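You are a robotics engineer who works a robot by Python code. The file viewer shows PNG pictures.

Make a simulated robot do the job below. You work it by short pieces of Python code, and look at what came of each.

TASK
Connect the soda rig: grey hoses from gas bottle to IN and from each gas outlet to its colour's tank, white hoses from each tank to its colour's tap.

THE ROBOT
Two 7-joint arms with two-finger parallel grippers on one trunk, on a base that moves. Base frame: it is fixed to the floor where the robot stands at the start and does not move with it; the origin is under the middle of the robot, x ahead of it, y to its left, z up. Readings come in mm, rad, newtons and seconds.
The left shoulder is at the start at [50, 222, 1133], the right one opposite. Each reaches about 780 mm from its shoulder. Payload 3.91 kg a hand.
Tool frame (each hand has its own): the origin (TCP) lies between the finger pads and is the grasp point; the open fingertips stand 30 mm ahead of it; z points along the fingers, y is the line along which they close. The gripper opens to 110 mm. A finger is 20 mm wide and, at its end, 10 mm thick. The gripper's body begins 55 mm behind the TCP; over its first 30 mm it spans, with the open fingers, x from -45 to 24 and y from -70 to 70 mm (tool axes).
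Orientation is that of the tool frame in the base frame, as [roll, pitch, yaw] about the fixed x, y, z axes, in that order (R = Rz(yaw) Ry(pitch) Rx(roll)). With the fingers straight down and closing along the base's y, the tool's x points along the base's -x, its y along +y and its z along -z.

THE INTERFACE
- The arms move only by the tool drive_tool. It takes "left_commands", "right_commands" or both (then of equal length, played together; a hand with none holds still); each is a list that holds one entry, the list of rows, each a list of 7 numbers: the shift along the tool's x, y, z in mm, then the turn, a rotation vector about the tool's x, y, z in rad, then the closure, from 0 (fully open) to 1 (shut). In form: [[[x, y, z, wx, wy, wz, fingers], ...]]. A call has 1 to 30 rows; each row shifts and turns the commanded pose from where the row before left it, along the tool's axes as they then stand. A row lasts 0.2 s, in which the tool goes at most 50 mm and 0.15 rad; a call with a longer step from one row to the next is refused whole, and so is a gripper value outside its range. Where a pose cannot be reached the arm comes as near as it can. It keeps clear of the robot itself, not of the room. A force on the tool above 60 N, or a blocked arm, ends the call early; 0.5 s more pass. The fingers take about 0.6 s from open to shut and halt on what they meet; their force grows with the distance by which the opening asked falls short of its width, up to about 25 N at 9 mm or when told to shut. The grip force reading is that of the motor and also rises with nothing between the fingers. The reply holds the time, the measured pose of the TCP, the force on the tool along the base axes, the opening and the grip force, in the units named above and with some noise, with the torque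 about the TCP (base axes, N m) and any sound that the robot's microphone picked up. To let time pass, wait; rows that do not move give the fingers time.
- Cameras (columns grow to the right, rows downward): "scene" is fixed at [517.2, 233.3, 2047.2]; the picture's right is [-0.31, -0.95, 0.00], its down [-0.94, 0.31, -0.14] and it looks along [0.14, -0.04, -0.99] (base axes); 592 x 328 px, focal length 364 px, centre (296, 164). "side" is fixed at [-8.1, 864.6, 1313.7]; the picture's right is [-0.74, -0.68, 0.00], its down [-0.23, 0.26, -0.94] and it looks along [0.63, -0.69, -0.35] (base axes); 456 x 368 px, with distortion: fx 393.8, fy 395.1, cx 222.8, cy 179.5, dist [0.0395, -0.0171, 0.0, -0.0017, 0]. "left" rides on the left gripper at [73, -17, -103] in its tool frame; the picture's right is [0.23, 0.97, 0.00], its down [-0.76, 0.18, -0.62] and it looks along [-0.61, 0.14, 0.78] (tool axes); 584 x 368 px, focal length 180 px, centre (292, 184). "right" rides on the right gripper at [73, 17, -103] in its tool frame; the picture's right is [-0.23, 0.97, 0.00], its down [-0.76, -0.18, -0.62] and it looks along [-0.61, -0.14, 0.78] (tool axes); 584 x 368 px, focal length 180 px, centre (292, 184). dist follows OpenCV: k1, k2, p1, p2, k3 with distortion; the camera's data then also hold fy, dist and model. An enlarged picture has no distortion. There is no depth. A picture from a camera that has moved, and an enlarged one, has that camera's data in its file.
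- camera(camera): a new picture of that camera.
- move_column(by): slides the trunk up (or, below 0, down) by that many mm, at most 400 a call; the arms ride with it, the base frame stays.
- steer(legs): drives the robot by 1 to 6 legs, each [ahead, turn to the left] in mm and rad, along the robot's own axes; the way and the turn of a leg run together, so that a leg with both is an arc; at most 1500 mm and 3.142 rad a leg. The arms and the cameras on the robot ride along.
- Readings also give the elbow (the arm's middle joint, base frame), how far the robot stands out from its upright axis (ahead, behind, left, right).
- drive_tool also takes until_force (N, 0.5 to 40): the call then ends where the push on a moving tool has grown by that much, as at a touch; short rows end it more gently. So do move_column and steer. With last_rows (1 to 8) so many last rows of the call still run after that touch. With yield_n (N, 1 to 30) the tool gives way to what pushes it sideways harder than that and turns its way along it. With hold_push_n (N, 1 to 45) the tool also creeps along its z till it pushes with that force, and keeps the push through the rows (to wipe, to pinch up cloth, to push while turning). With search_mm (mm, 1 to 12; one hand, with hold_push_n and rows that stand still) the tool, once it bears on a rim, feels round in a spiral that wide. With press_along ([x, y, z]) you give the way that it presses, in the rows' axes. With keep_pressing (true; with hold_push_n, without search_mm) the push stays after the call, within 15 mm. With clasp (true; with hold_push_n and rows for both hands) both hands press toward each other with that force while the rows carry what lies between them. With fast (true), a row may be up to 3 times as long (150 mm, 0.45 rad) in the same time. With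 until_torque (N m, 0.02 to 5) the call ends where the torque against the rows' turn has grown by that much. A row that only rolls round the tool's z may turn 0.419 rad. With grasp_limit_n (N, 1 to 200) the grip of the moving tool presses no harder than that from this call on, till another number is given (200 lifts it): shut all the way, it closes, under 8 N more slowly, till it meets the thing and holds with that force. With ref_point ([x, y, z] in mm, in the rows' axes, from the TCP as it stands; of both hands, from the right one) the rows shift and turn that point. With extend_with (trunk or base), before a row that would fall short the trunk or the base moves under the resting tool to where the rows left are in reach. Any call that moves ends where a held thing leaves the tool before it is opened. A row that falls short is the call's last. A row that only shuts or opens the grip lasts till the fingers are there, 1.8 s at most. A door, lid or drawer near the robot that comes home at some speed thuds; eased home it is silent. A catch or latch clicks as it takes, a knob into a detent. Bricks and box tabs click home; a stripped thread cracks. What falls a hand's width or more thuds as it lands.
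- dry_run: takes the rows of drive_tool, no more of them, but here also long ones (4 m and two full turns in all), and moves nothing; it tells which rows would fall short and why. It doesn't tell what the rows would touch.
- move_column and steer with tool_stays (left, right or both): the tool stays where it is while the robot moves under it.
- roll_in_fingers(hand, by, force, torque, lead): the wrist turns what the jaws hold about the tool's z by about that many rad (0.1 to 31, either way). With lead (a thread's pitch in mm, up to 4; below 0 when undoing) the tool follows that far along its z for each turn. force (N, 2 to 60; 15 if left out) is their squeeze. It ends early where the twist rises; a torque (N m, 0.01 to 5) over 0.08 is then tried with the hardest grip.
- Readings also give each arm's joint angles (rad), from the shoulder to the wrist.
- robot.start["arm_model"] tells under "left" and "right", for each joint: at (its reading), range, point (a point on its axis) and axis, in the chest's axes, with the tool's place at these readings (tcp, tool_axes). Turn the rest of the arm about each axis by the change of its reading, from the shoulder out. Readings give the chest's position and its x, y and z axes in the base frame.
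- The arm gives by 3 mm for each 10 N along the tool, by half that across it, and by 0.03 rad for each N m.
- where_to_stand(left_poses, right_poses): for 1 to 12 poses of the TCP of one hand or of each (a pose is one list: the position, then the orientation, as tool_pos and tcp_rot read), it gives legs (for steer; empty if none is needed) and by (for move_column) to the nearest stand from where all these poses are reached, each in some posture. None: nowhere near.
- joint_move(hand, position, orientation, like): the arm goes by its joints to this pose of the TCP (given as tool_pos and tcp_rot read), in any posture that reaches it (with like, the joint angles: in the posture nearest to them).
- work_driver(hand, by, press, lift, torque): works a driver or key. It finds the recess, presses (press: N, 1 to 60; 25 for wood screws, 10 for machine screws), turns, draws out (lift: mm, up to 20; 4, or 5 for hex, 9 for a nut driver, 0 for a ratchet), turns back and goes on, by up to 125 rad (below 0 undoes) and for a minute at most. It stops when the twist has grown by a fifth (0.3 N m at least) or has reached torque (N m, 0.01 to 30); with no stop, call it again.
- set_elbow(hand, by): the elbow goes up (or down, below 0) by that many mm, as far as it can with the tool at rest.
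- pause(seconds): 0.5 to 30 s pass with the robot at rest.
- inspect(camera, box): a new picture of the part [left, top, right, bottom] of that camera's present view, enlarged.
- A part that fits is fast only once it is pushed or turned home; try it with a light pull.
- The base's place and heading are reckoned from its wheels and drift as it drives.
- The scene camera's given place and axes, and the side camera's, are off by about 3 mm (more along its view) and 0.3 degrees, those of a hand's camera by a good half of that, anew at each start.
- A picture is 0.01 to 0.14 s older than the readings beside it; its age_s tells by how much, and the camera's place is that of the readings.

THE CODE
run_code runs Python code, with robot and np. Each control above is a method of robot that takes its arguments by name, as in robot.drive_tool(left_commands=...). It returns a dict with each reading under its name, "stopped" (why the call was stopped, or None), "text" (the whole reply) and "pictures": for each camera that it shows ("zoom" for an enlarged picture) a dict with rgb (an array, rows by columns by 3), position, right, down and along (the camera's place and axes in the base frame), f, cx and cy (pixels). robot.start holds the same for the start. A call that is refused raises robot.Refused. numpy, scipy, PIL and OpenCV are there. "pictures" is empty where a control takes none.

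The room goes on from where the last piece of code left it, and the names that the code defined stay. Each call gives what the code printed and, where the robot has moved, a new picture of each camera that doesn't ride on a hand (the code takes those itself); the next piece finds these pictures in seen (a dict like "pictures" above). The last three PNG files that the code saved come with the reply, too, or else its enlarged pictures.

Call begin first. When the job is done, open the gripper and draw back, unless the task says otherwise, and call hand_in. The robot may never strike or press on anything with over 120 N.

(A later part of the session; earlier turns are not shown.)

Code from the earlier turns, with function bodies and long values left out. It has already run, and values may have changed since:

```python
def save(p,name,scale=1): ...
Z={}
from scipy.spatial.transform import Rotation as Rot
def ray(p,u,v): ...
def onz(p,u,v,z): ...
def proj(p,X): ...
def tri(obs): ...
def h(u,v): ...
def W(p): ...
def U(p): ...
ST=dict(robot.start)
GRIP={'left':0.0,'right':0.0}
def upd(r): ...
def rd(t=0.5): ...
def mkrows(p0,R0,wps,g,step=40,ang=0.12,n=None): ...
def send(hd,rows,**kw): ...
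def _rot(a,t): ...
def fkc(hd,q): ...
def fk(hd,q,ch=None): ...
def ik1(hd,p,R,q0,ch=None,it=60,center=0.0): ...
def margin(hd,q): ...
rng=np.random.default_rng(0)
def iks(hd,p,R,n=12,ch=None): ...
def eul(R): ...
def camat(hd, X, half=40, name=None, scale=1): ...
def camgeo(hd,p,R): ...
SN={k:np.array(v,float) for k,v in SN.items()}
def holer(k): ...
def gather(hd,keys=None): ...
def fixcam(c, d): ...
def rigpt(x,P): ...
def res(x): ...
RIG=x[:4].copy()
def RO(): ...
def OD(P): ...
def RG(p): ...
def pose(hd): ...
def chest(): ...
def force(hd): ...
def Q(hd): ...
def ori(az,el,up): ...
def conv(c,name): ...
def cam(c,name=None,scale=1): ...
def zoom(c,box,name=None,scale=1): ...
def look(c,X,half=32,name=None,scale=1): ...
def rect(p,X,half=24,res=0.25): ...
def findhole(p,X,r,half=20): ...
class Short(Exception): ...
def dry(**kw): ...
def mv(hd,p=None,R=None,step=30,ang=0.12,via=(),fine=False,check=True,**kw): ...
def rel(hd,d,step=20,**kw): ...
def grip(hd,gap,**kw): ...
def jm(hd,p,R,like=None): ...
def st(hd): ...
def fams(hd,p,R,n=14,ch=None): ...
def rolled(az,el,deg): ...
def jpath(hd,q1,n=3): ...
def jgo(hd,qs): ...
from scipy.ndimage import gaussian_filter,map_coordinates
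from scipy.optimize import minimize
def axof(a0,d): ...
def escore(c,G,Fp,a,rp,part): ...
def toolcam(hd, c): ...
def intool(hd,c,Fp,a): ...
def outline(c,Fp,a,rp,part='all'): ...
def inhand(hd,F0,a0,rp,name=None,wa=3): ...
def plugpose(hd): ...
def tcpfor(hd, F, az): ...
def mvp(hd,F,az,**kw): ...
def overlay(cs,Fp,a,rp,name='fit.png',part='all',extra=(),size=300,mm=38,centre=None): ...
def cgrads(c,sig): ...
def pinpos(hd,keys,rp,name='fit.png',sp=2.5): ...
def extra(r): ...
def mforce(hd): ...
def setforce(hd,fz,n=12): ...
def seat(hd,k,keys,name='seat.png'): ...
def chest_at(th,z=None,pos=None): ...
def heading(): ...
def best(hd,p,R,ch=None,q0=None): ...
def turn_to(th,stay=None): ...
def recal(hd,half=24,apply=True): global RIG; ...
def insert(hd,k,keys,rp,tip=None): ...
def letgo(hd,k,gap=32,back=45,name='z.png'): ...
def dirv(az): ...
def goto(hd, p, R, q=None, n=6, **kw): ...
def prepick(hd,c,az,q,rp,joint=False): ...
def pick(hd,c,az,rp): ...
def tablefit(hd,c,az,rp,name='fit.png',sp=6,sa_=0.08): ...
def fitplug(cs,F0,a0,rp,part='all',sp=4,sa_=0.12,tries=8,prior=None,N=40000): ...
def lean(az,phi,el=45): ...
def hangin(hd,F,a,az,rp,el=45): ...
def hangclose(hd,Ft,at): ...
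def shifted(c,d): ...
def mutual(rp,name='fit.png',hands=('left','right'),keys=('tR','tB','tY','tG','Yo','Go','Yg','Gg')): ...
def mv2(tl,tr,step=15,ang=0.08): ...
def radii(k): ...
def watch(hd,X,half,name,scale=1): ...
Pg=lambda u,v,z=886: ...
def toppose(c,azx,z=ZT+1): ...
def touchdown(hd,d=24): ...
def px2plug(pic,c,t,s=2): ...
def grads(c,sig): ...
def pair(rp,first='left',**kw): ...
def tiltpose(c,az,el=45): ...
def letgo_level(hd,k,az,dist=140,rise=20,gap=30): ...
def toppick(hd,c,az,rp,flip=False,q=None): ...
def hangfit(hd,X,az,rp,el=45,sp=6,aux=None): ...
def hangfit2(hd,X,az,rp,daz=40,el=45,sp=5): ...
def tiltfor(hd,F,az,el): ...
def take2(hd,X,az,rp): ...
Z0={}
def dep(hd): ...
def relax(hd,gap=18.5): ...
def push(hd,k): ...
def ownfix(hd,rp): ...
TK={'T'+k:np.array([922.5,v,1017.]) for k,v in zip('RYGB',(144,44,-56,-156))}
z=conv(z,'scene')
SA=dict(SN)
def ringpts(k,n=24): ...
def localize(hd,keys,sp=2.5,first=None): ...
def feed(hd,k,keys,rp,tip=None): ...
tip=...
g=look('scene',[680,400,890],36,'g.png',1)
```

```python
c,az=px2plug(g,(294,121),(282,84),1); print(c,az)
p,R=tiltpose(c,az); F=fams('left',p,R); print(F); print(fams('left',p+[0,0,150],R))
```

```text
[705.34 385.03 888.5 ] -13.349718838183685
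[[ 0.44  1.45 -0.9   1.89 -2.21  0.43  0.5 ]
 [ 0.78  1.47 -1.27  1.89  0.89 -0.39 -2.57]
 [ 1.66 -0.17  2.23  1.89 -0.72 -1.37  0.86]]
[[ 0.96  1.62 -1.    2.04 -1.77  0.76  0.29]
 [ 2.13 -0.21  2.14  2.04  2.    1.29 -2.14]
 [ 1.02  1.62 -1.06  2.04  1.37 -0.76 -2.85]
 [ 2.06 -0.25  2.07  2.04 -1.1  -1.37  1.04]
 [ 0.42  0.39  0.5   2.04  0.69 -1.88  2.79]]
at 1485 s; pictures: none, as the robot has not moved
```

```python
mv('left',[690,370,1130],ori(-13,45,False))
p,R=tiltpose(c,az); q=best('left',p+[0,0,220],R,q0=np.array([0.96,1.62,-1.0,2.04,-1.77,0.76,0.29])); print(q)
jm('left',p+[0,0,220],R,q); st('left')
c,az=prepick('left',c,az,q,4.0)
pick('left',c,az,4.0)
p,R=pose('left'); mv('left',[700,330,1120],R,via=[(p+[0,0,80],R)],step=10); st('left')
mv('left',[690,260,1330],ori(-35,28,True),step=10); st('left')
qs=np.array([2.4,0.17,-1.8,1.57,1.3,-1.9,0.66]); qs=best('left',np.array([700,90,1350.]),lean(0,-55),q0=qs)
for a_ in jpath('left',qs,8):
    p,R,P=fk('left',a_); print(a_,p,'exit',-R@[.707,0,.707],'inner',R[:,1])
```

```text
[ 0.86  1.6  -0.65  2.01 -1.64  0.98  0.24]
left [ 686.28  390.29 1130.87] az -13.7 el 45.2 xz 0.70 q [ 1.75  1.59 -1.54  2.01 -1.65  0.99  0.23] gap 25.4 F [-0.11 -0.38  0.1 ]
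left [687.32 388.85 945.17] az -13.1 el 44.8 xz 0.71 q [ 1.38  1.52 -1.79  1.95 -2.14  0.45  0.53] gap 36.6 F [-0.62 -0.34  0.9 ]
plug [706.65 382.32 888.5 ] az -14.5 az-slope 0.02 0.88
plug [708.39 383.8  888.5 ] az -14.3 az-slope 0.02 0.86
corner z 881.2 True
gap 13.8 25.5
left [ 701.59  330.95 1120.07] az -14.6 el 45.3 xz 0.70 q [ 1.61  1.45 -1.41  2.08 -1.78  1.02  0.45] gap 13.8 F [-0.11  0.34 -0.1 ]
left [ 689.83  260.67 1330.87] az -34.5 el 27.7 xz 0.89 q [ 1.89  1.27 -1.16  1.9  -1.36  1.13  0.15] gap 13.7 F [-0.25  0.59 -0.5 ]
[ 1.88  1.35 -1.31  1.91 -1.03  0.74  0.22] [ 693.    238.1  1333.86] exit [-0.79  0.4  -0.47] inner [-0.6  -0.68  0.43]
[ 1.87  1.38 -1.46  2.   -0.7   0.36  0.28] [ 696.26  215.7  1337.4 ] exit [-0.86  0.17 -0.49] inner [-0.51 -0.38  0.77]
[ 1.89  1.35 -1.58  2.12 -0.37 -0.03  0.34] [ 699.45  193.43 1340.75] exit [-0.94 -0.04 -0.33] inner [-0.33 -0.01  0.94]
[ 1.97  1.26 -1.65  2.24 -0.04 -0.42  0.41] [ 702.09  171.37 1343.6 ] exit [-0.98 -0.18 -0.07] inner [-0.12  0.29  0.95]
[ 2.1   1.1  -1.69  2.29  0.29 -0.8   0.47] [ 703.93  149.65 1345.86] exit [-0.93 -0.3   0.2 ] inner [0.04 0.47 0.88]
[ 2.27  0.86 -1.73  2.24  0.62 -1.19  0.54] [ 704.98  128.51 1347.66] exit [-0.79 -0.47  0.4 ] inner [0.11 0.53 0.84]
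[ 2.39  0.53 -1.76  2.04  0.94 -1.57  0.6 ] [ 704.71  108.39 1349.26] exit [-0.5  -0.71  0.5 ] inner [0.09 0.53 0.84]
[ 2.4   0.17 -1.77  1.58  1.27 -1.96  0.66] [ 700.04   90.01 1350.01] exit [ 0.   -0.82  0.57] inner [0.   0.57 0.82]
at 1513 s; pictures: scene, side, fit.png, f2.png
```

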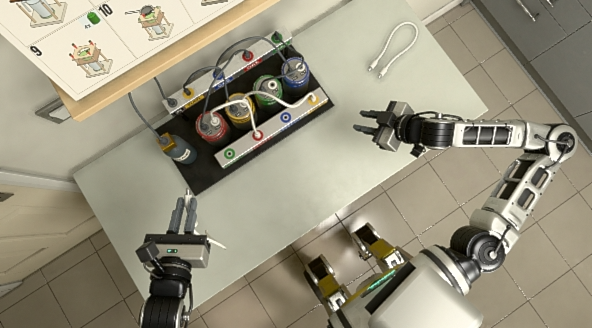

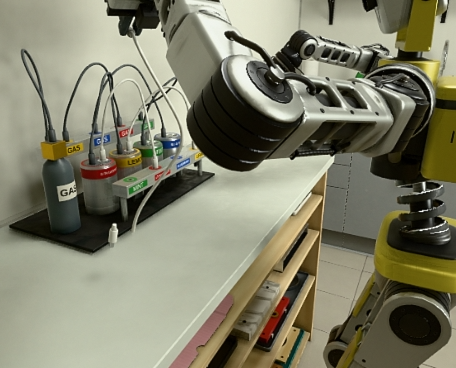

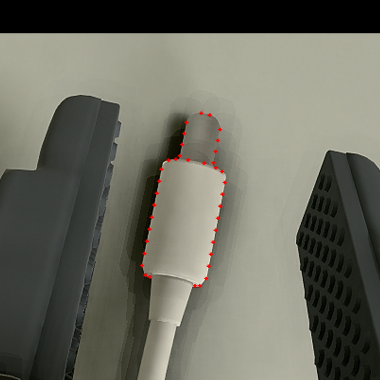

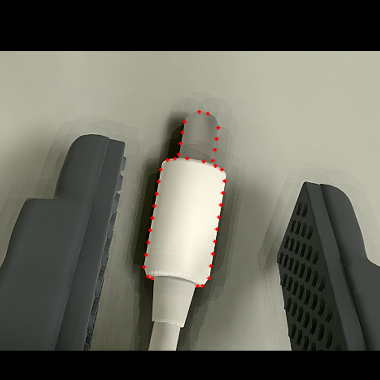

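```python
rd(2); zoom('side',[70,170,190,270],'s.png',2); st('left')
```

```text
left [ 689.8   260.57 1330.67] az -34.5 el 27.7 xz 0.89 q [ 1.89  1.27 -1.16  1.9  -1.36  1.13  0.15] gap 13.7 F [-0.55  0.26 -0.4 ]
at 1520 s; pictures: scene, side, s.png
```

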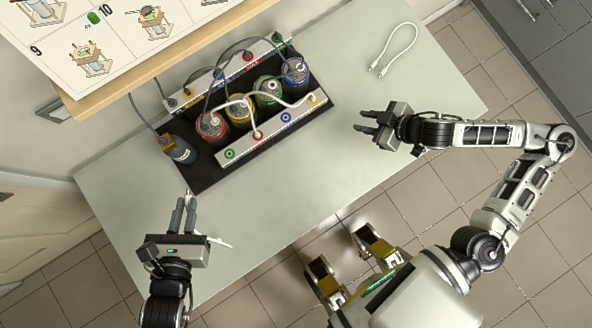

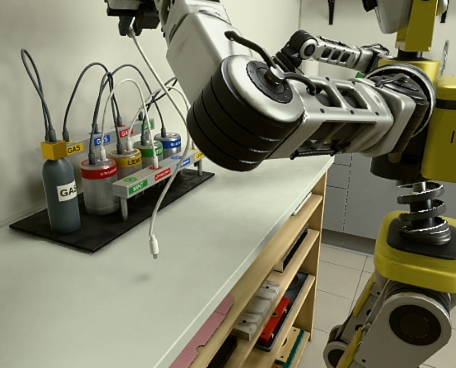

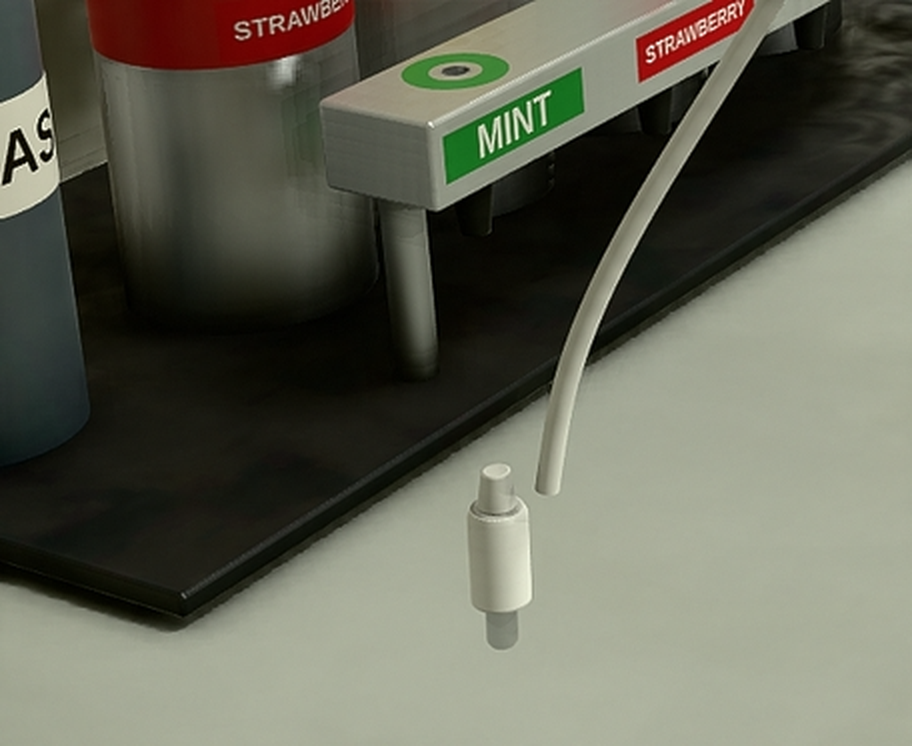

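```python
rd(10); zoom('side',[90,180,210,280],'s.png',1)
wps=[fk('left',a_)[:2] for a_ in jpath('left',qs,10)]
rows=mkrows(*pose('left'),wps,1.0,45,0.145); print(len(rows)); print(dry(left_commands=[rows[:30]]))
```

```text
28
None
at 1532 s; pictures: scene, side, s.png
```

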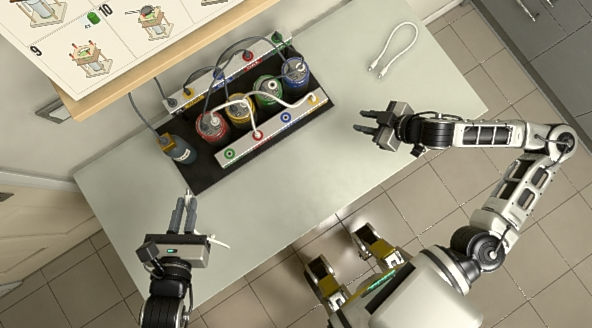

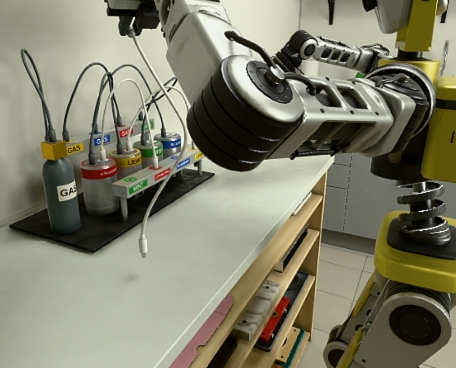

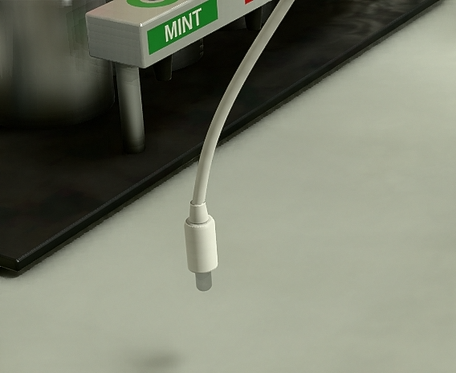

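```python
send('left',mkrows(*pose('left'),wps,1.0,12,0.06)); st('left'); rd(8)
grip('right',110); mv('right',[660,-150,1090],ori(40,45,False)); st('right')
A=look('scene',[740,0,1060],45,'t.png',1); B=cam('right','l.png',1)
```

```text
left [ 701.65   87.78 1349.17] az 39.4 el 24.1 xz -0.40 q [ 2.57  0.11 -1.98  1.57  1.46 -1.78  0.69] gap 13.7 F [0.17 0.58 0.  ]
right [ 659.87 -148.15 1089.97] az 39.9 el 44.8 xz -0.71 q [ 1.61  1.16 -1.52  2.28  1.26 -0.92  0.55] gap 109.5 F [ 0.81  0.29 -1.  ]
at 1556 s; pictures: scene, side, t.png, l.png
```

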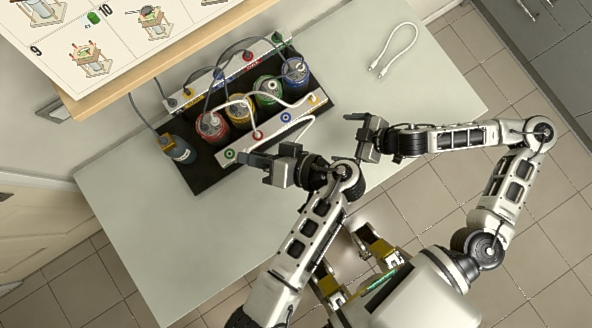

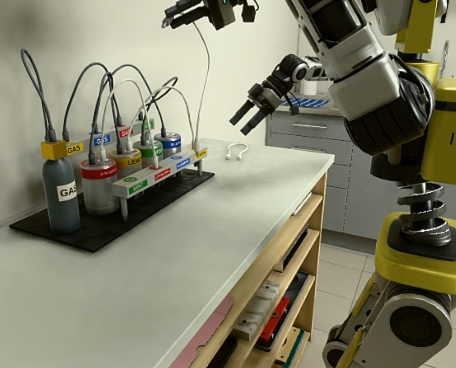

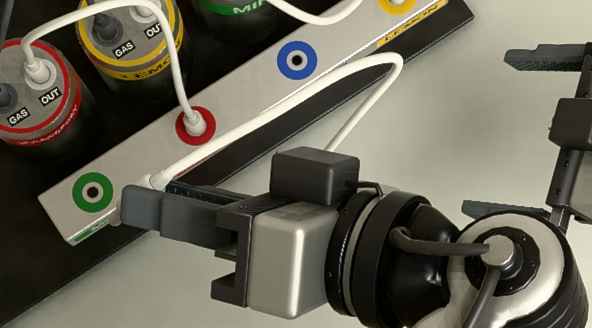

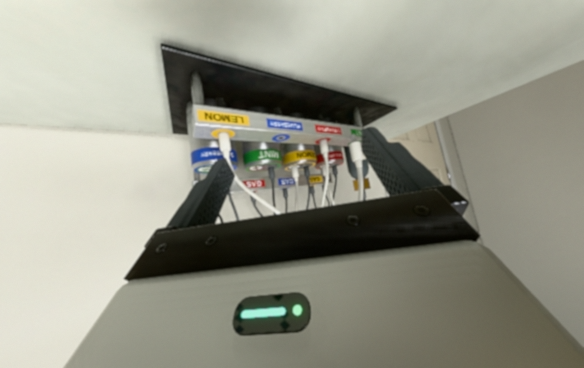

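```python
def pair(rp,first='left',u=715,**kw):
    ot='right' if first=='left' else 'left'; s=1 if first=='left' else -1
    mvp(first,[u,80*s,1085],-32*s,step=12)
    mvp(ot,[u,-80*s,1085],32*s,via=[([u-15,-90*s,1280],lean(5*s,20*s))],step=15,ang=0.08); rd(1)
    mutual(rp,**kw)
take2('right',np.array([720,8,1050.]),15,4.0); pair(4.0,first='right',keys=('tB','tG','TY','TG','TR','TB'))
look('scene',[800,0,1150],50,'t.png',1);
```

```text
hang [ 722.13    5.9  1033.82] [(array([ 720.01,    6.44, 1034.66]), np.float64(0.68)), (array([ 719.07,    4.45, 1034.35]), np.float64(0.62))] [0.3, 0.3]
in [-1.54 -0.49 -0.38] [15.43  0.89 30.57] [0.71 0.   0.7 ] 0.78 clear 4.3
gap 12.9
loc left [-0.84  0.59  1.28] {'tB': 0.77, 'tG': 0.83, 'TY': 0.54, 'TG': 0.15, 'TR': 0.68, 'TB': 0.55}
loc right [0.36 1.07 1.3 ] {'tB': 0.93, 'tG': 0.78, 'TY': 0.23, 'TG': 0.51, 'TR': 0.35, 'TB': 0.53}
left in hand [ 8.04 -0.29 37.8 ] [0.7  0.01 0.71] angle 45.6 0.57 0.66 clear 4.2 dis [-0.19 -0.28  0.11]
right in hand [16.88  0.1  31.85] [0.71 0.   0.7 ] angle 44.7 0.88 0.85 clear 6.2 dis [-0.07  0.18 -0.09]
at 1591 s; pictures: scene, side, f2.png, fit.png, t.png
```

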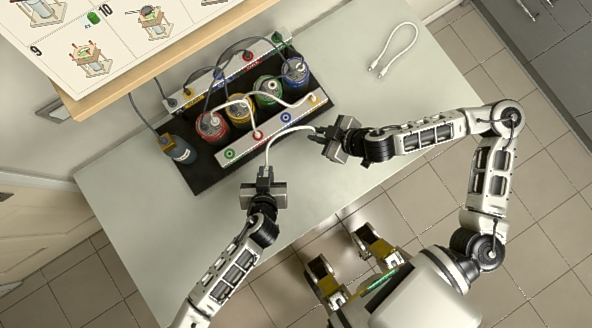

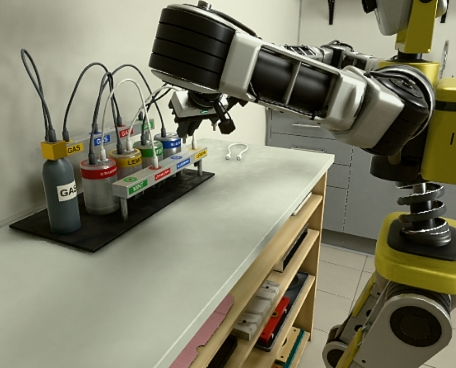

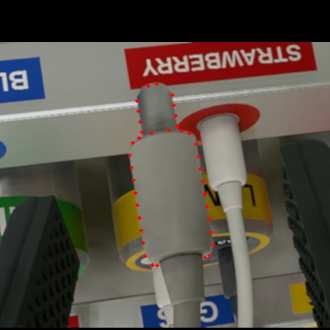

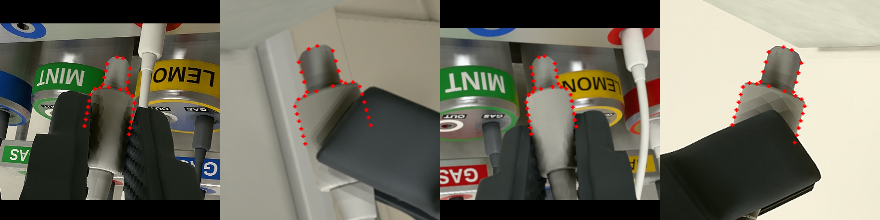

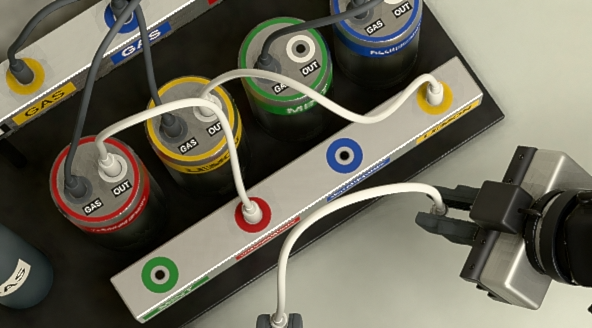

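```python
mv2(tcpfor('left',[770,150,1035],-8),tcpfor('right',[715,-50,1050],10))
mvp('left',SN['tG']+[0,0,13.3+25],-8,step=10); rd(1); st('left')
tip,a=pinpos('left',['tG','TR','tR','TY'],4.0,None,sp=3)
feed('left','tG',['TR','tR'],4.0,tip)
if push('left','tG'):
    letgo_level('left','tG',-8,110,60,gap=30); mv('left',[640,330,1160],ori(-10,45,False),step=20)
    mvp('right',[790,-35,1050],-12,step=10); rd(1); st('right')
    look('scene',[850,0,1120],50,'t1.png',1)
    for th in(0,12,20): print(th,best('right',*tcpfor('right',SN['Go']+[0,0,25],-12),chest_at(th)))
```

```text
left [ 804.4   147.74 1056.37] az -9.3 el 45.6 xz -0.70 q [ 1.87  0.68 -1.99  1.78  1.01 -0.9   1.25] gap 13.7 F [ 0.07  0.6  -0.6 ]
loc left [-0.68  0.72  1.11] {'tG': 0.93, 'TR': -0.02, 'tR': 0.49, 'TY': 0.66}
tip-socket [-0.13 -0.58 25.52] axis [-0.  0. -1.]
loc left [-0.87  0.92  0.83] {'tG': 0.92, 'TR': -0.02, 'tR': 0.47}
tip-socket [-0.09 -0.41  7.8 ] axis [-0.  0. -1.]
touch at depth 7.5 None
7.6/4 7.8/6 7.9/7 9.0/9 9.7/11 10.0/12 10.0/13 14.1/12['snap'] 14.2/14 lat [-0.51  1.67]
snap True depth 13.9 [ 2.43 -1.26  1.28]
right [ 777.96  -32.99 1085.47] az -11.8 el 44.8 xz -0.71 q [ 1.66  0.28 -1.62  1.64  0.86 -1.55  1.59] gap 12.8 F [-0.26 -0.55 -0.7 ]
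0 [ 1.42  0.12 -1.23  0.99  0.59 -1.33  1.04]
12 [ 1.38  0.49 -1.23  1.32  0.61 -1.46  1.16]
20 [ 1.36  0.73 -1.23  1.5   0.64 -1.51  1.23]
at 1626 s; pictures: scene, side, f1.png, z.png, t1.png
```

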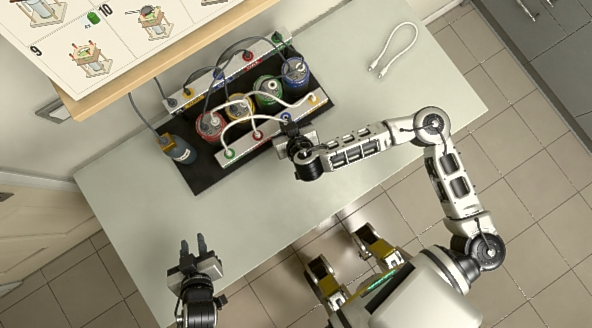

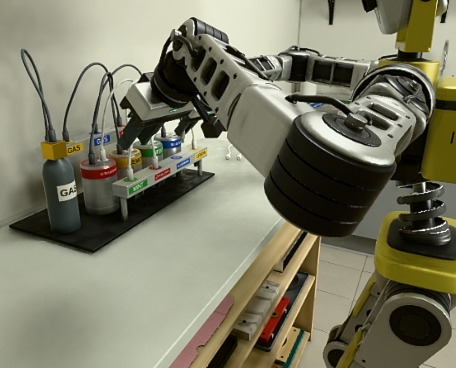

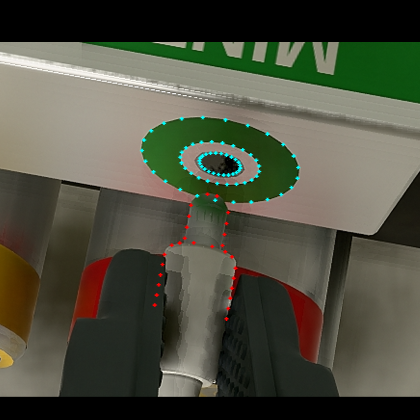

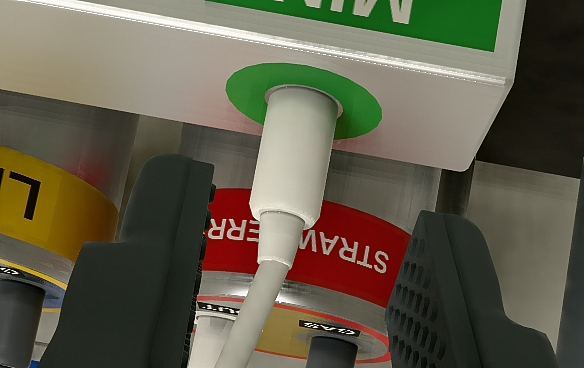

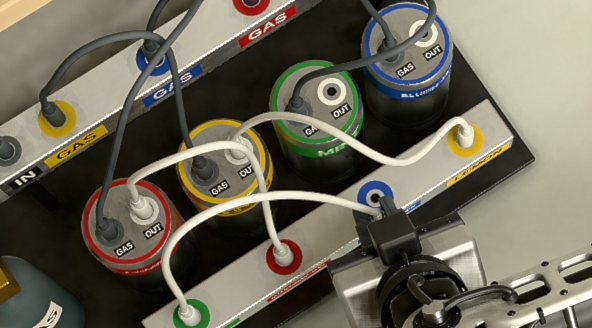

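```python
turn_to(12,'right'); d,V=localize('right',['tB','TG','TY','TB','Go'],4)
RIG[:2]-=(Rot.from_euler('z',RIG[3]).as_matrix()@d)[:2]
mvp('right',[800,-52,1043],-10,step=8); mvp('right',[865,-64,1043],-10,step=5); rd(0.5); st('right')
look('scene',[860,-50,1130],45,'t1.png',1)
mvp('right',SN['Go']+[0,0,13.3+13],-10,step=4,fine=True); rd(1); st('right')
look('scene',[860,-50,1130],45,'t2.png',1)
tip,a=pinpos('right',['Go','TG','TB','Gg'],4.0,'fit.png',sp=3)
```

```text
turn None 11.8 [ 225.15    2.44 1201.47]
loc right [ 1.86 -0.25  1.38] {'tB': 0.95, 'TG': 0.21, 'TY': 0.56, 'TB': 0.39, 'Go': -0.02}
right [ 852.36  -61.78 1078.87] az -9.9 el 44.6 xz -0.71 q [ 1.67  0.6  -1.67  1.63  0.86 -1.42  1.48] gap 12.8 F [ 0.15  0.16 -0.8 ]
right [ 912.84  -72.18 1077.47] az -9.9 el 45.0 xz -0.71 q [ 1.64  0.54 -1.65  1.34  0.88 -1.28  1.31] gap 12.8 F [0.3  1.06 0.9 ]
loc right [-1.88  0.64  0.28] {'Go': 0.54, 'TG': 0.81, 'TB': 0.75, 'Gg': 0.37}
tip-socket [-1.06  0.19 12.66] axis [-0.  0. -1.]
at 1647 s; pictures: scene, side, t1.png, t2.png, fit.png
```

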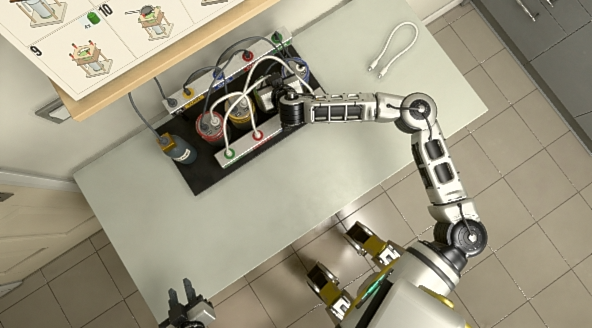

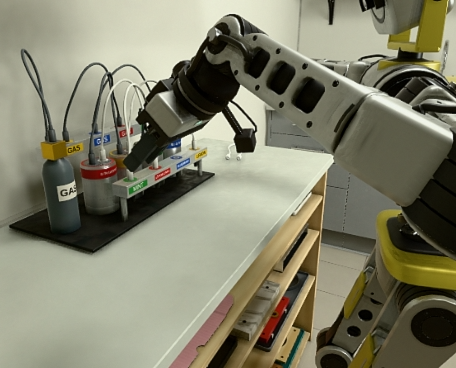

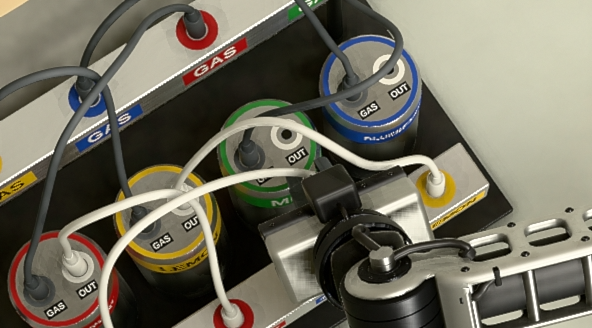

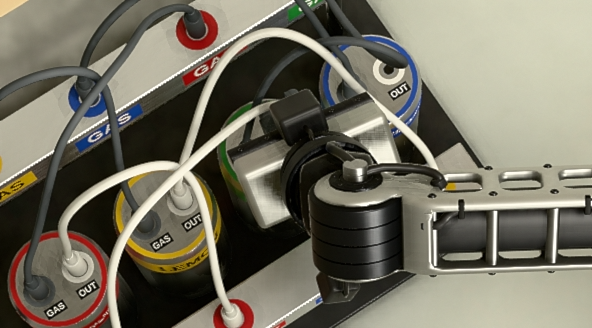

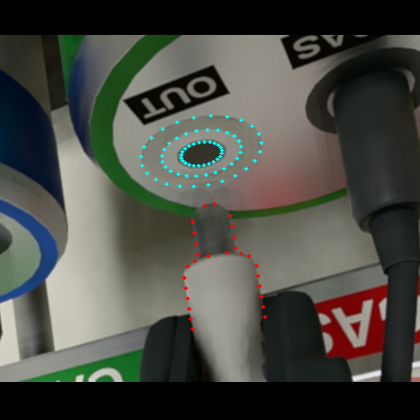

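```python
feed('right','Go',['TG','TB','Gg'],4.0,tip)
if push('right','Go'):
    letgo_level('right','Go',-10,190,20,gap=25); mv('right',[680,-120,1170],ori(0,45,False),step=15)
    turn_to(0); mv('right',[640,-200,1150],ori(10,50,False))
look('scene',[870,-30,1130],55,'t2.png',2); g=look('scene',[850,-480,890],36,'g.png',1)
```

```text
loc right [-0.07  0.59  1.77] {'Go': 0.55, 'TG': 0.8, 'TB': 0.74, 'Gg': 0.37}
tip-socket [-0.22 -0.37  7.57] axis [-0.  0. -1.]
touch at depth 6.7 None
6.8/3 6.8/6 7.0/7 8.9/9 9.3/11 9.5/12 12.7/9['snap'] 14.0/11 14.0/13 lat [ 0.45 -1.69]
snap True depth 12.8 [0.86 0.19 0.97]
Traceback (most recent call last):
  File "code129", line 4, in <module>
    letgo_level('right','Go',-10,190,20,gap=25); mv('right',[680,-120,1170],ori(0,45,False),step=15)
    ~~~~~~~~~~~^^^^^^^^^^^^^^^^^^^^^^^^^^^^^^^^
  File "code89", line 4, in letgo_level
    mv(hd,p-dist*dirv(az)+[0,0,rise],R,step=10)
    ~~^^^^^^^^^^^^^^^^^^^^^^^^^^^^^^^^^^^^^^^^^
  File "code19", line 64, in mv
    if (e>8 or ea>0.04) and not kw: raise Short('miss %s %.1f %.3f'%(hd,e,ea))
                                    ^^^^^^^^^^^^^^^^^^^^^^^^^^^^^^^^^^^^^^^^^^
Short: miss right 15.9 0.059
at 1673 s; pictures: scene, side, f1.png, z.png
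```

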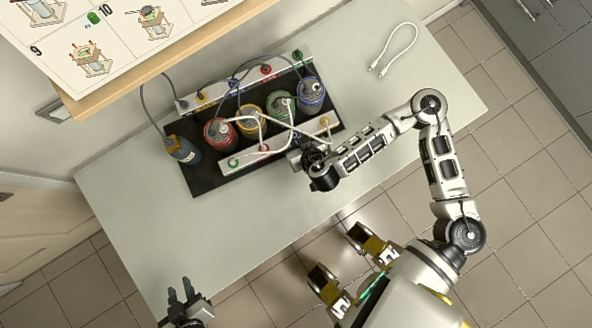

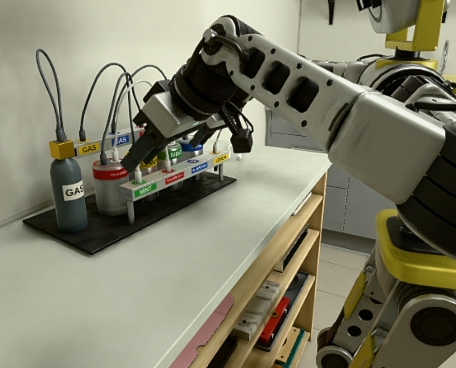

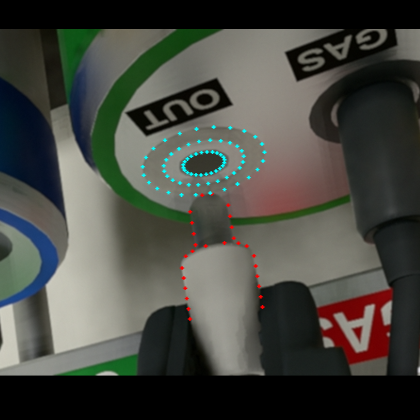

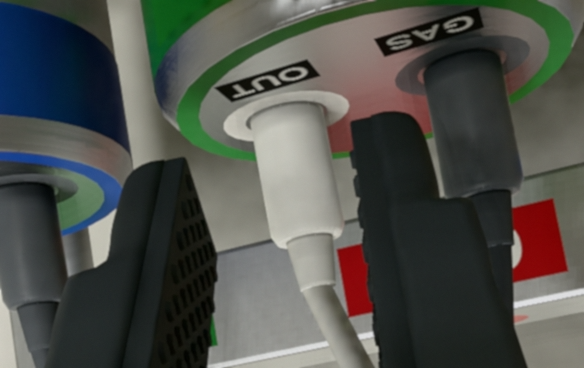

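```python
rd(1); st('right'); print(mforce('right'),ST['right_ft_torque'])
p,R=pose('right'); look('scene',p+[40,0,20],40,'t.png',2); cam('right','r.png',2); look('side',p+[30,0,20],50,'s.png',2)
```

```text
right [ 733.59  -42.43 1060.17] az -7.9 el 47.3 xz -0.68 q [ 1.6   0.64 -1.62  2.07  0.84 -1.68  1.75] gap 24.8 F [ 24.21   3.14 -21.9 ]
[ 23.96   3.62 -21.12] [0.28, 1.15, 0.9]
at 1674 s; pictures: scene, side, t.png, r.png, s.png
```

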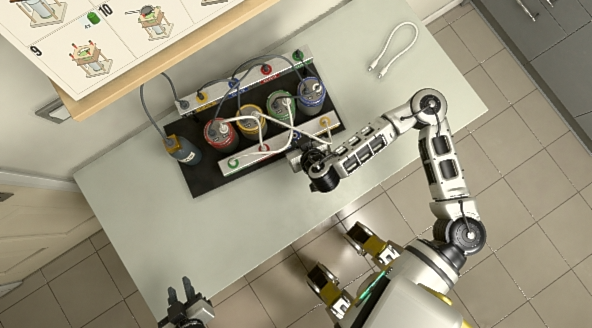

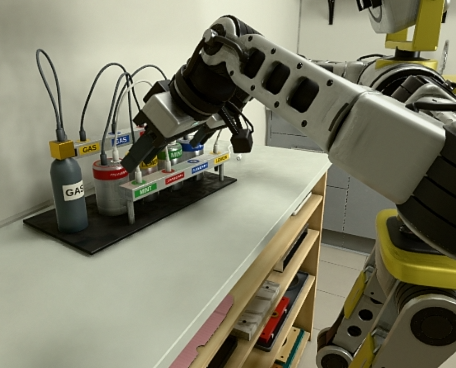

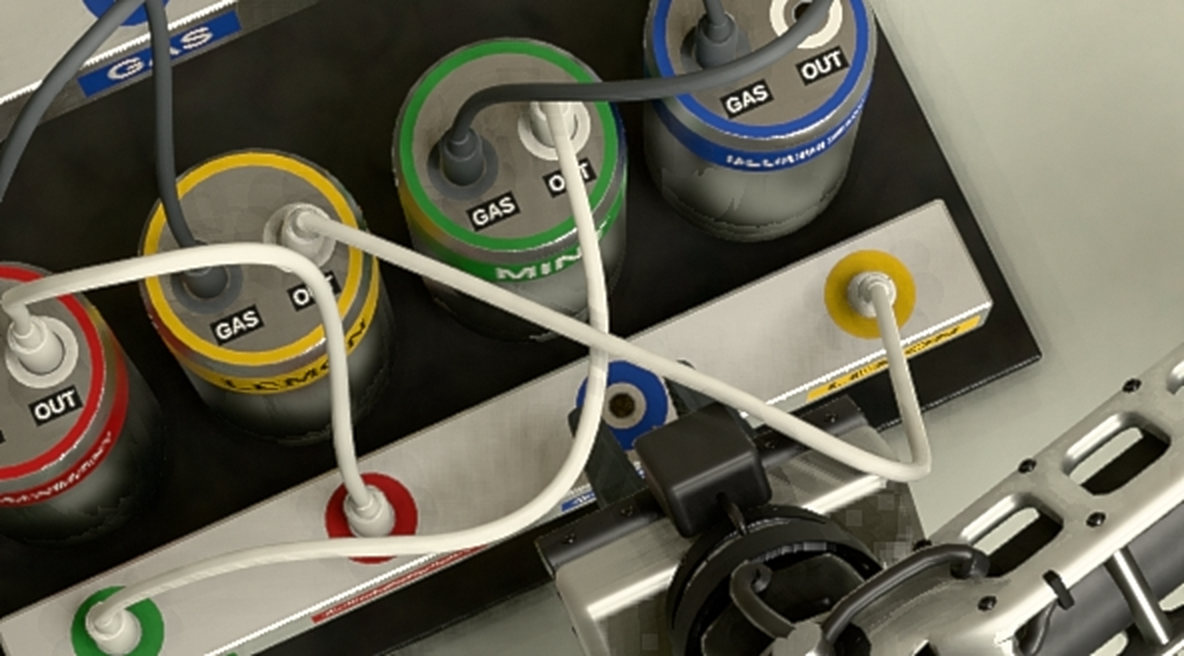

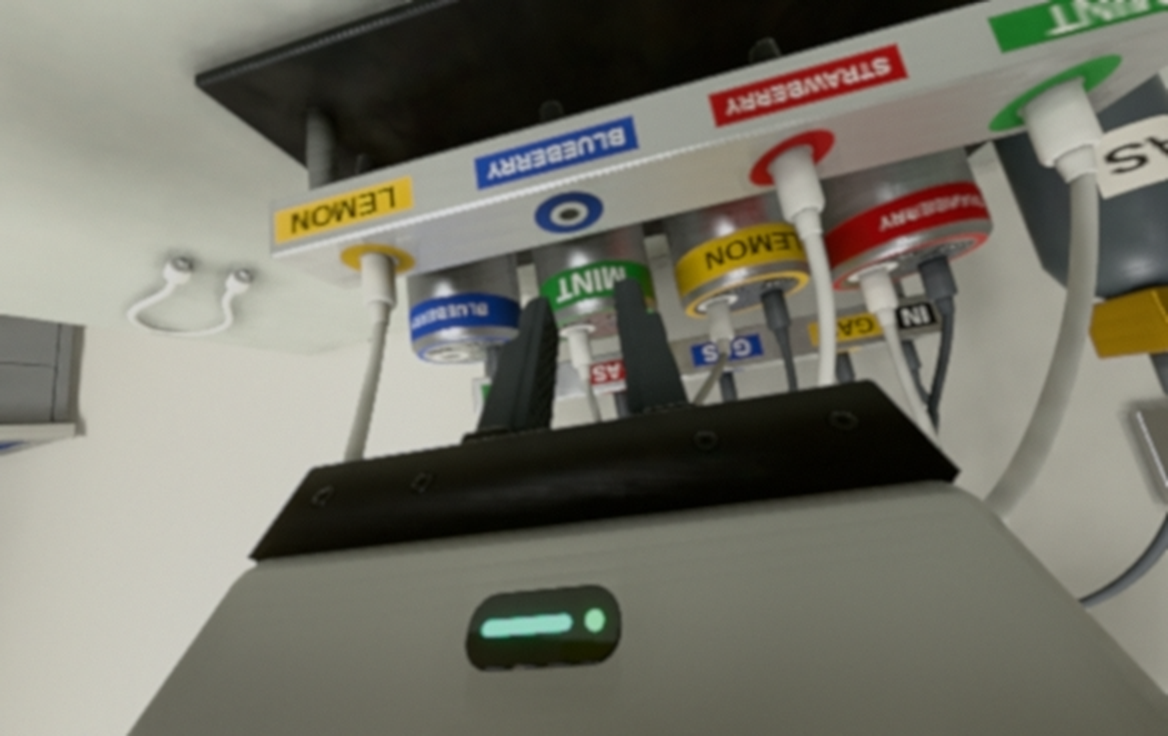

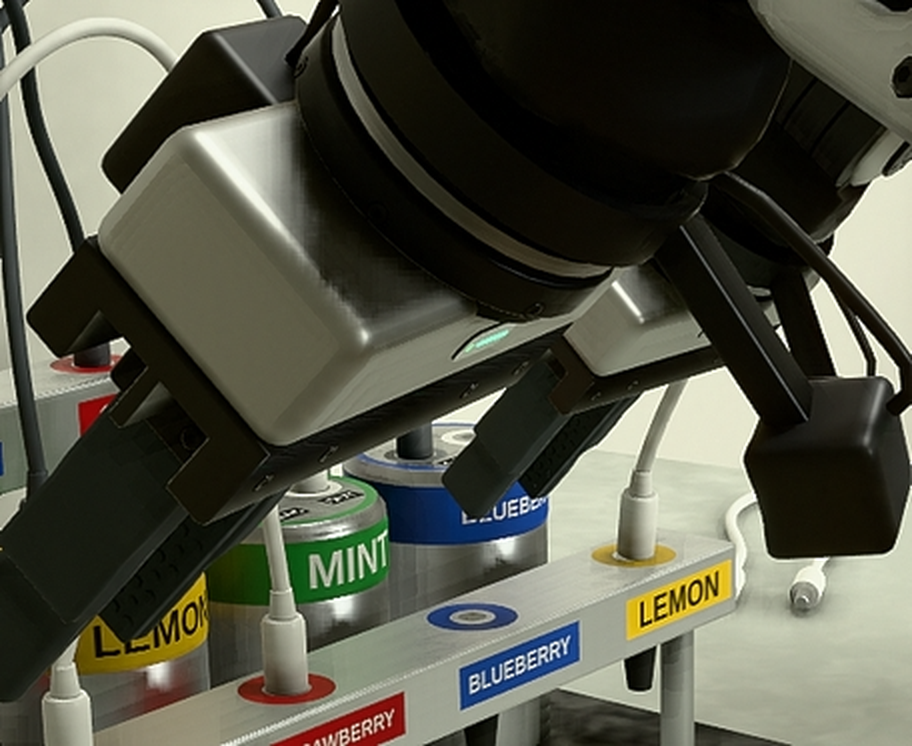

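```python
for i in range(10):
    f=mforce('right'); print(pose('right')[0],f)
    if np.linalg.norm(f)<1.5: break
    rel('right',f/np.linalg.norm(f)*[1,1,0.6]*5,step=3); rd(0.5)
rel('right',[15,0,0],step=4); rd(1); print(mforce('right'),ST['right_ft_torque']); st('right')
p,R=pose('right'); look('scene',p+[-30,-40,80],27,'t.png',2)
```

```text
[ 733.59  -42.43 1060.17] [ 23.96   3.62 -21.12]
[ 736.87  -41.5  1060.37] [ 17.75   0.81 -17.25]
[ 737.71  -41.84 1061.07] [ 13.93   0.13 -13.19]
[ 739.88  -41.53 1061.27] [  9.85  -0.08 -10.01]
[ 742.61  -41.79 1061.47] [ 6.74 -1.26 -7.04]
[ 744.66  -41.55 1059.67] [ 4.13 -0.58 -4.77]
[ 746.28  -42.43 1058.57] [ 2.78 -0.06 -2.65]
[ 749.3   -41.32 1056.77] [ 1.47 -0.09 -1.36]
[ 753.75  -41.77 1054.27] [ 1.11  0.48 -0.17]
[ 0.14 -0.23 -0.24] [0.01, -0.02, 0.0]
right [ 769.11  -41.19 1055.67] az -10.1 el 44.9 xz -0.71 q [ 1.6   0.61 -1.65  1.94  0.79 -1.61  1.71] gap 24.8 F [-0.81 -0.29  0.6 ]
at 1686 s; pictures: scene, side, t.png
```

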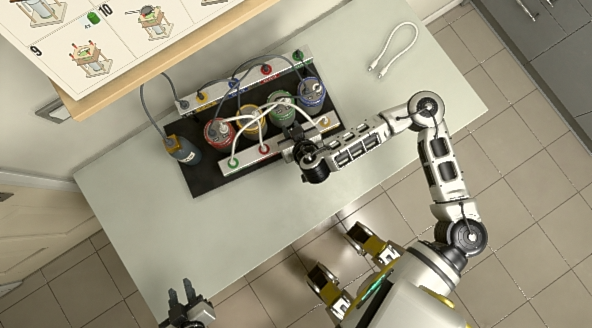

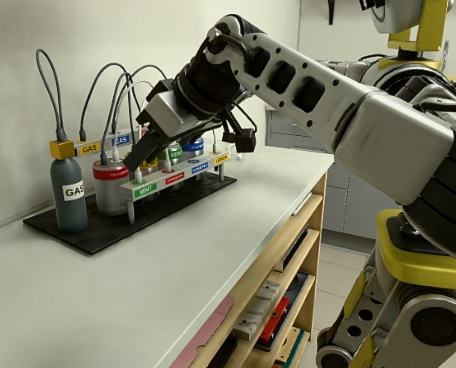

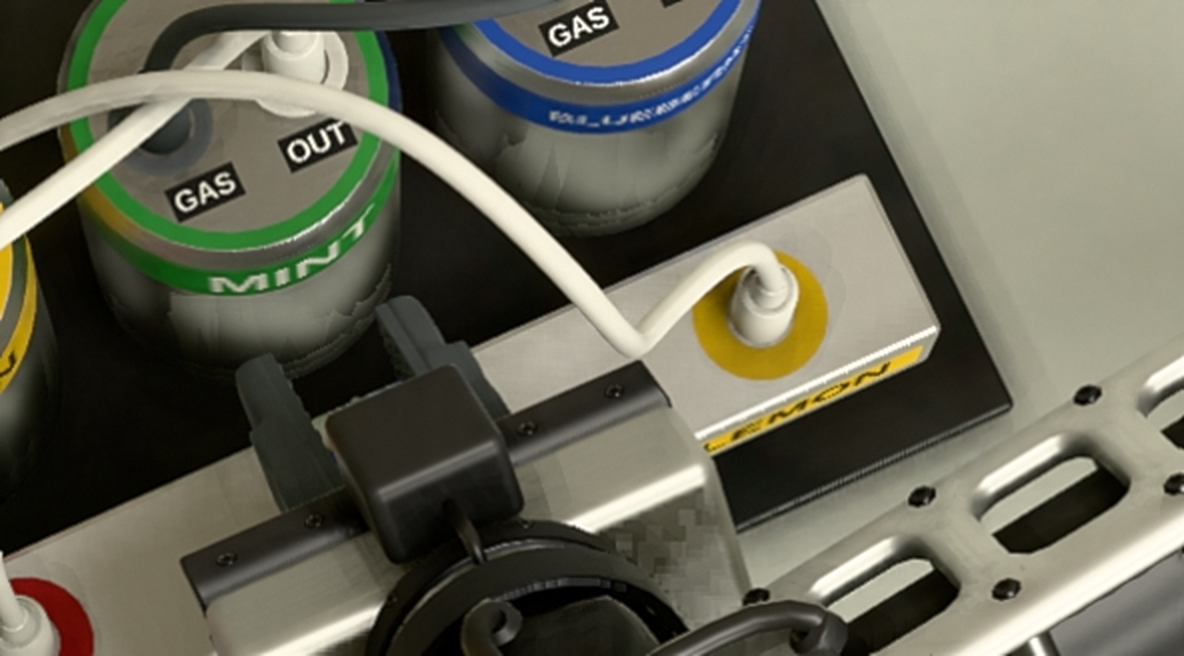

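```python
def gentle(hd,d,step=4,uf=2.5):
    p,R=pose(hd); rows=mkrows(p,R,[(p+np.array(d,float),R)],GRIP[hd],step)
    t=dry(**{hd+'_commands':[mkrows(p,R,[(p+np.array(d,float),R)],GRIP[hd],40)]})
    if t: raise Short(t)
    for i in range(0,len(rows),10):
        r=upd(robot.drive_tool(**{hd+'_commands':[rows[i:i+10]]},until_force=uf))
        if r['stopped']: raise Short('snag? '+r['stopped']+str(force(hd)))
        rd(0.5); f=mforce(hd)
        if np.linalg.norm(f)>2.0: raise Short('force '+str(f))
gentle('right',[-25,8,-4],step=2.5); print(mforce('right'))
p,R=pose('right'); look('scene',p+[-10,-40,80],27,'t.png',1)
```

```text
[-0.44 -0.13  0.36]
at 1690 s; pictures: scene, side, t.png
```

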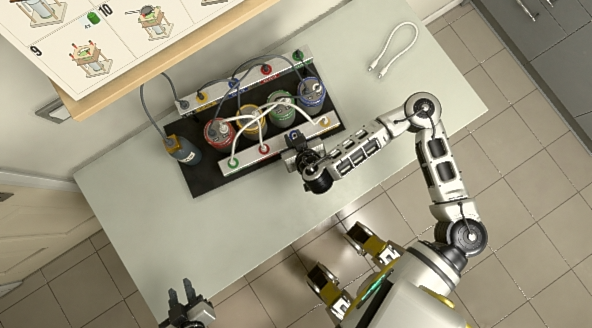

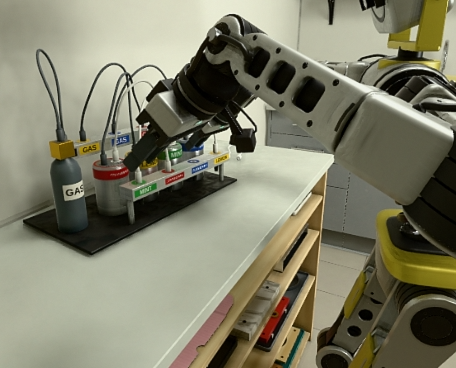

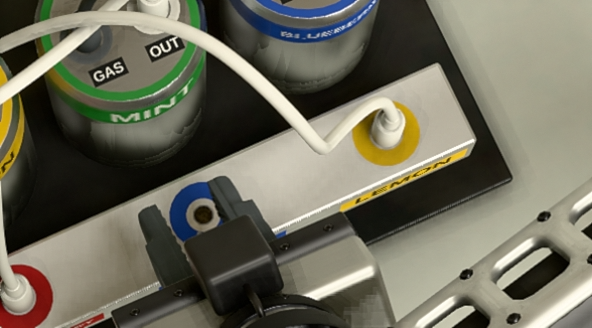

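```python
gentle('right',[-70,0,10]); mv('right',[620,-150,1130],ori(10,50,False),step=15)
turn_to(0); mv('right',[600,-330,1150],ori(10,50,False)); mv('left',[520,430,1250],ori(0,45,False))
g=zoom('scene',[150,30,360,205],'g.png',2); zoom('side',[15,30,255,260],'s.png',2)
```

```text
Traceback (most recent call last):
  File "code133", line 2, in <module>
    gentle('right',[-70,0,10]); mv('right',[620,-150,1130],ori(10,50,False),step=15)
                                ~~^^^^^^^^^^^^^^^^^^^^^^^^^^^^^^^^^^^^^^^^^^^^^^^^^^
  File "code19", line 60, in mv
    if t: raise Short(t)
          ^^^^^^^^^^^^^^
Short: right hand would fall short: row 7, 8, 9, 10 (row 7: joint 4 at its end (1 is at the shoulder); short by 15.0 mm and 0.035 rad; the last pose is in reach with the trunk moved by -100.0 mm; with extend_with the robot looks for a place from which the rows are in reach)
at 1695 s; pictures: scene, side
```

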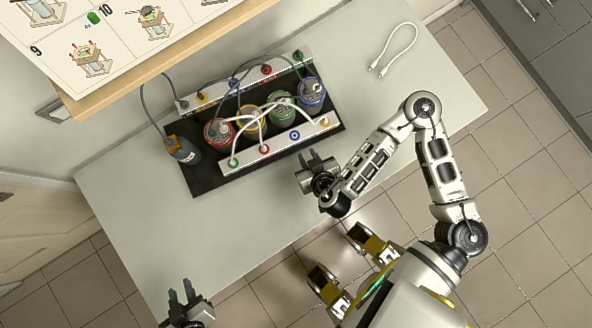

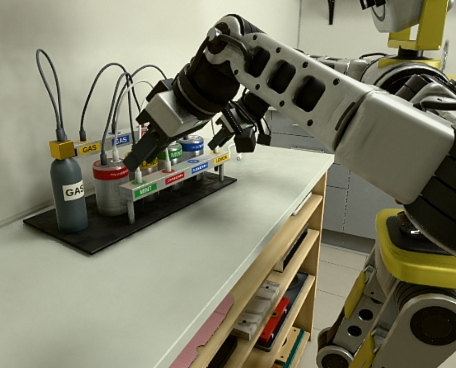

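```python
mv('right',[640,-40,1110],ori(0,60,False),step=15)
turn_to(0); mv('right',[620,-330,1170],ori(10,60,False)); mv('left',[520,430,1250],ori(0,45,False))
g=zoom('scene',[140,30,360,205],'g.png',2); zoom('side',[15,30,255,260],'s.png',2)
```

```text
turn None -0.1 [ 228.12    2.08 1199.27]
at 1701 s; pictures: scene, side, g.png, s.png
```

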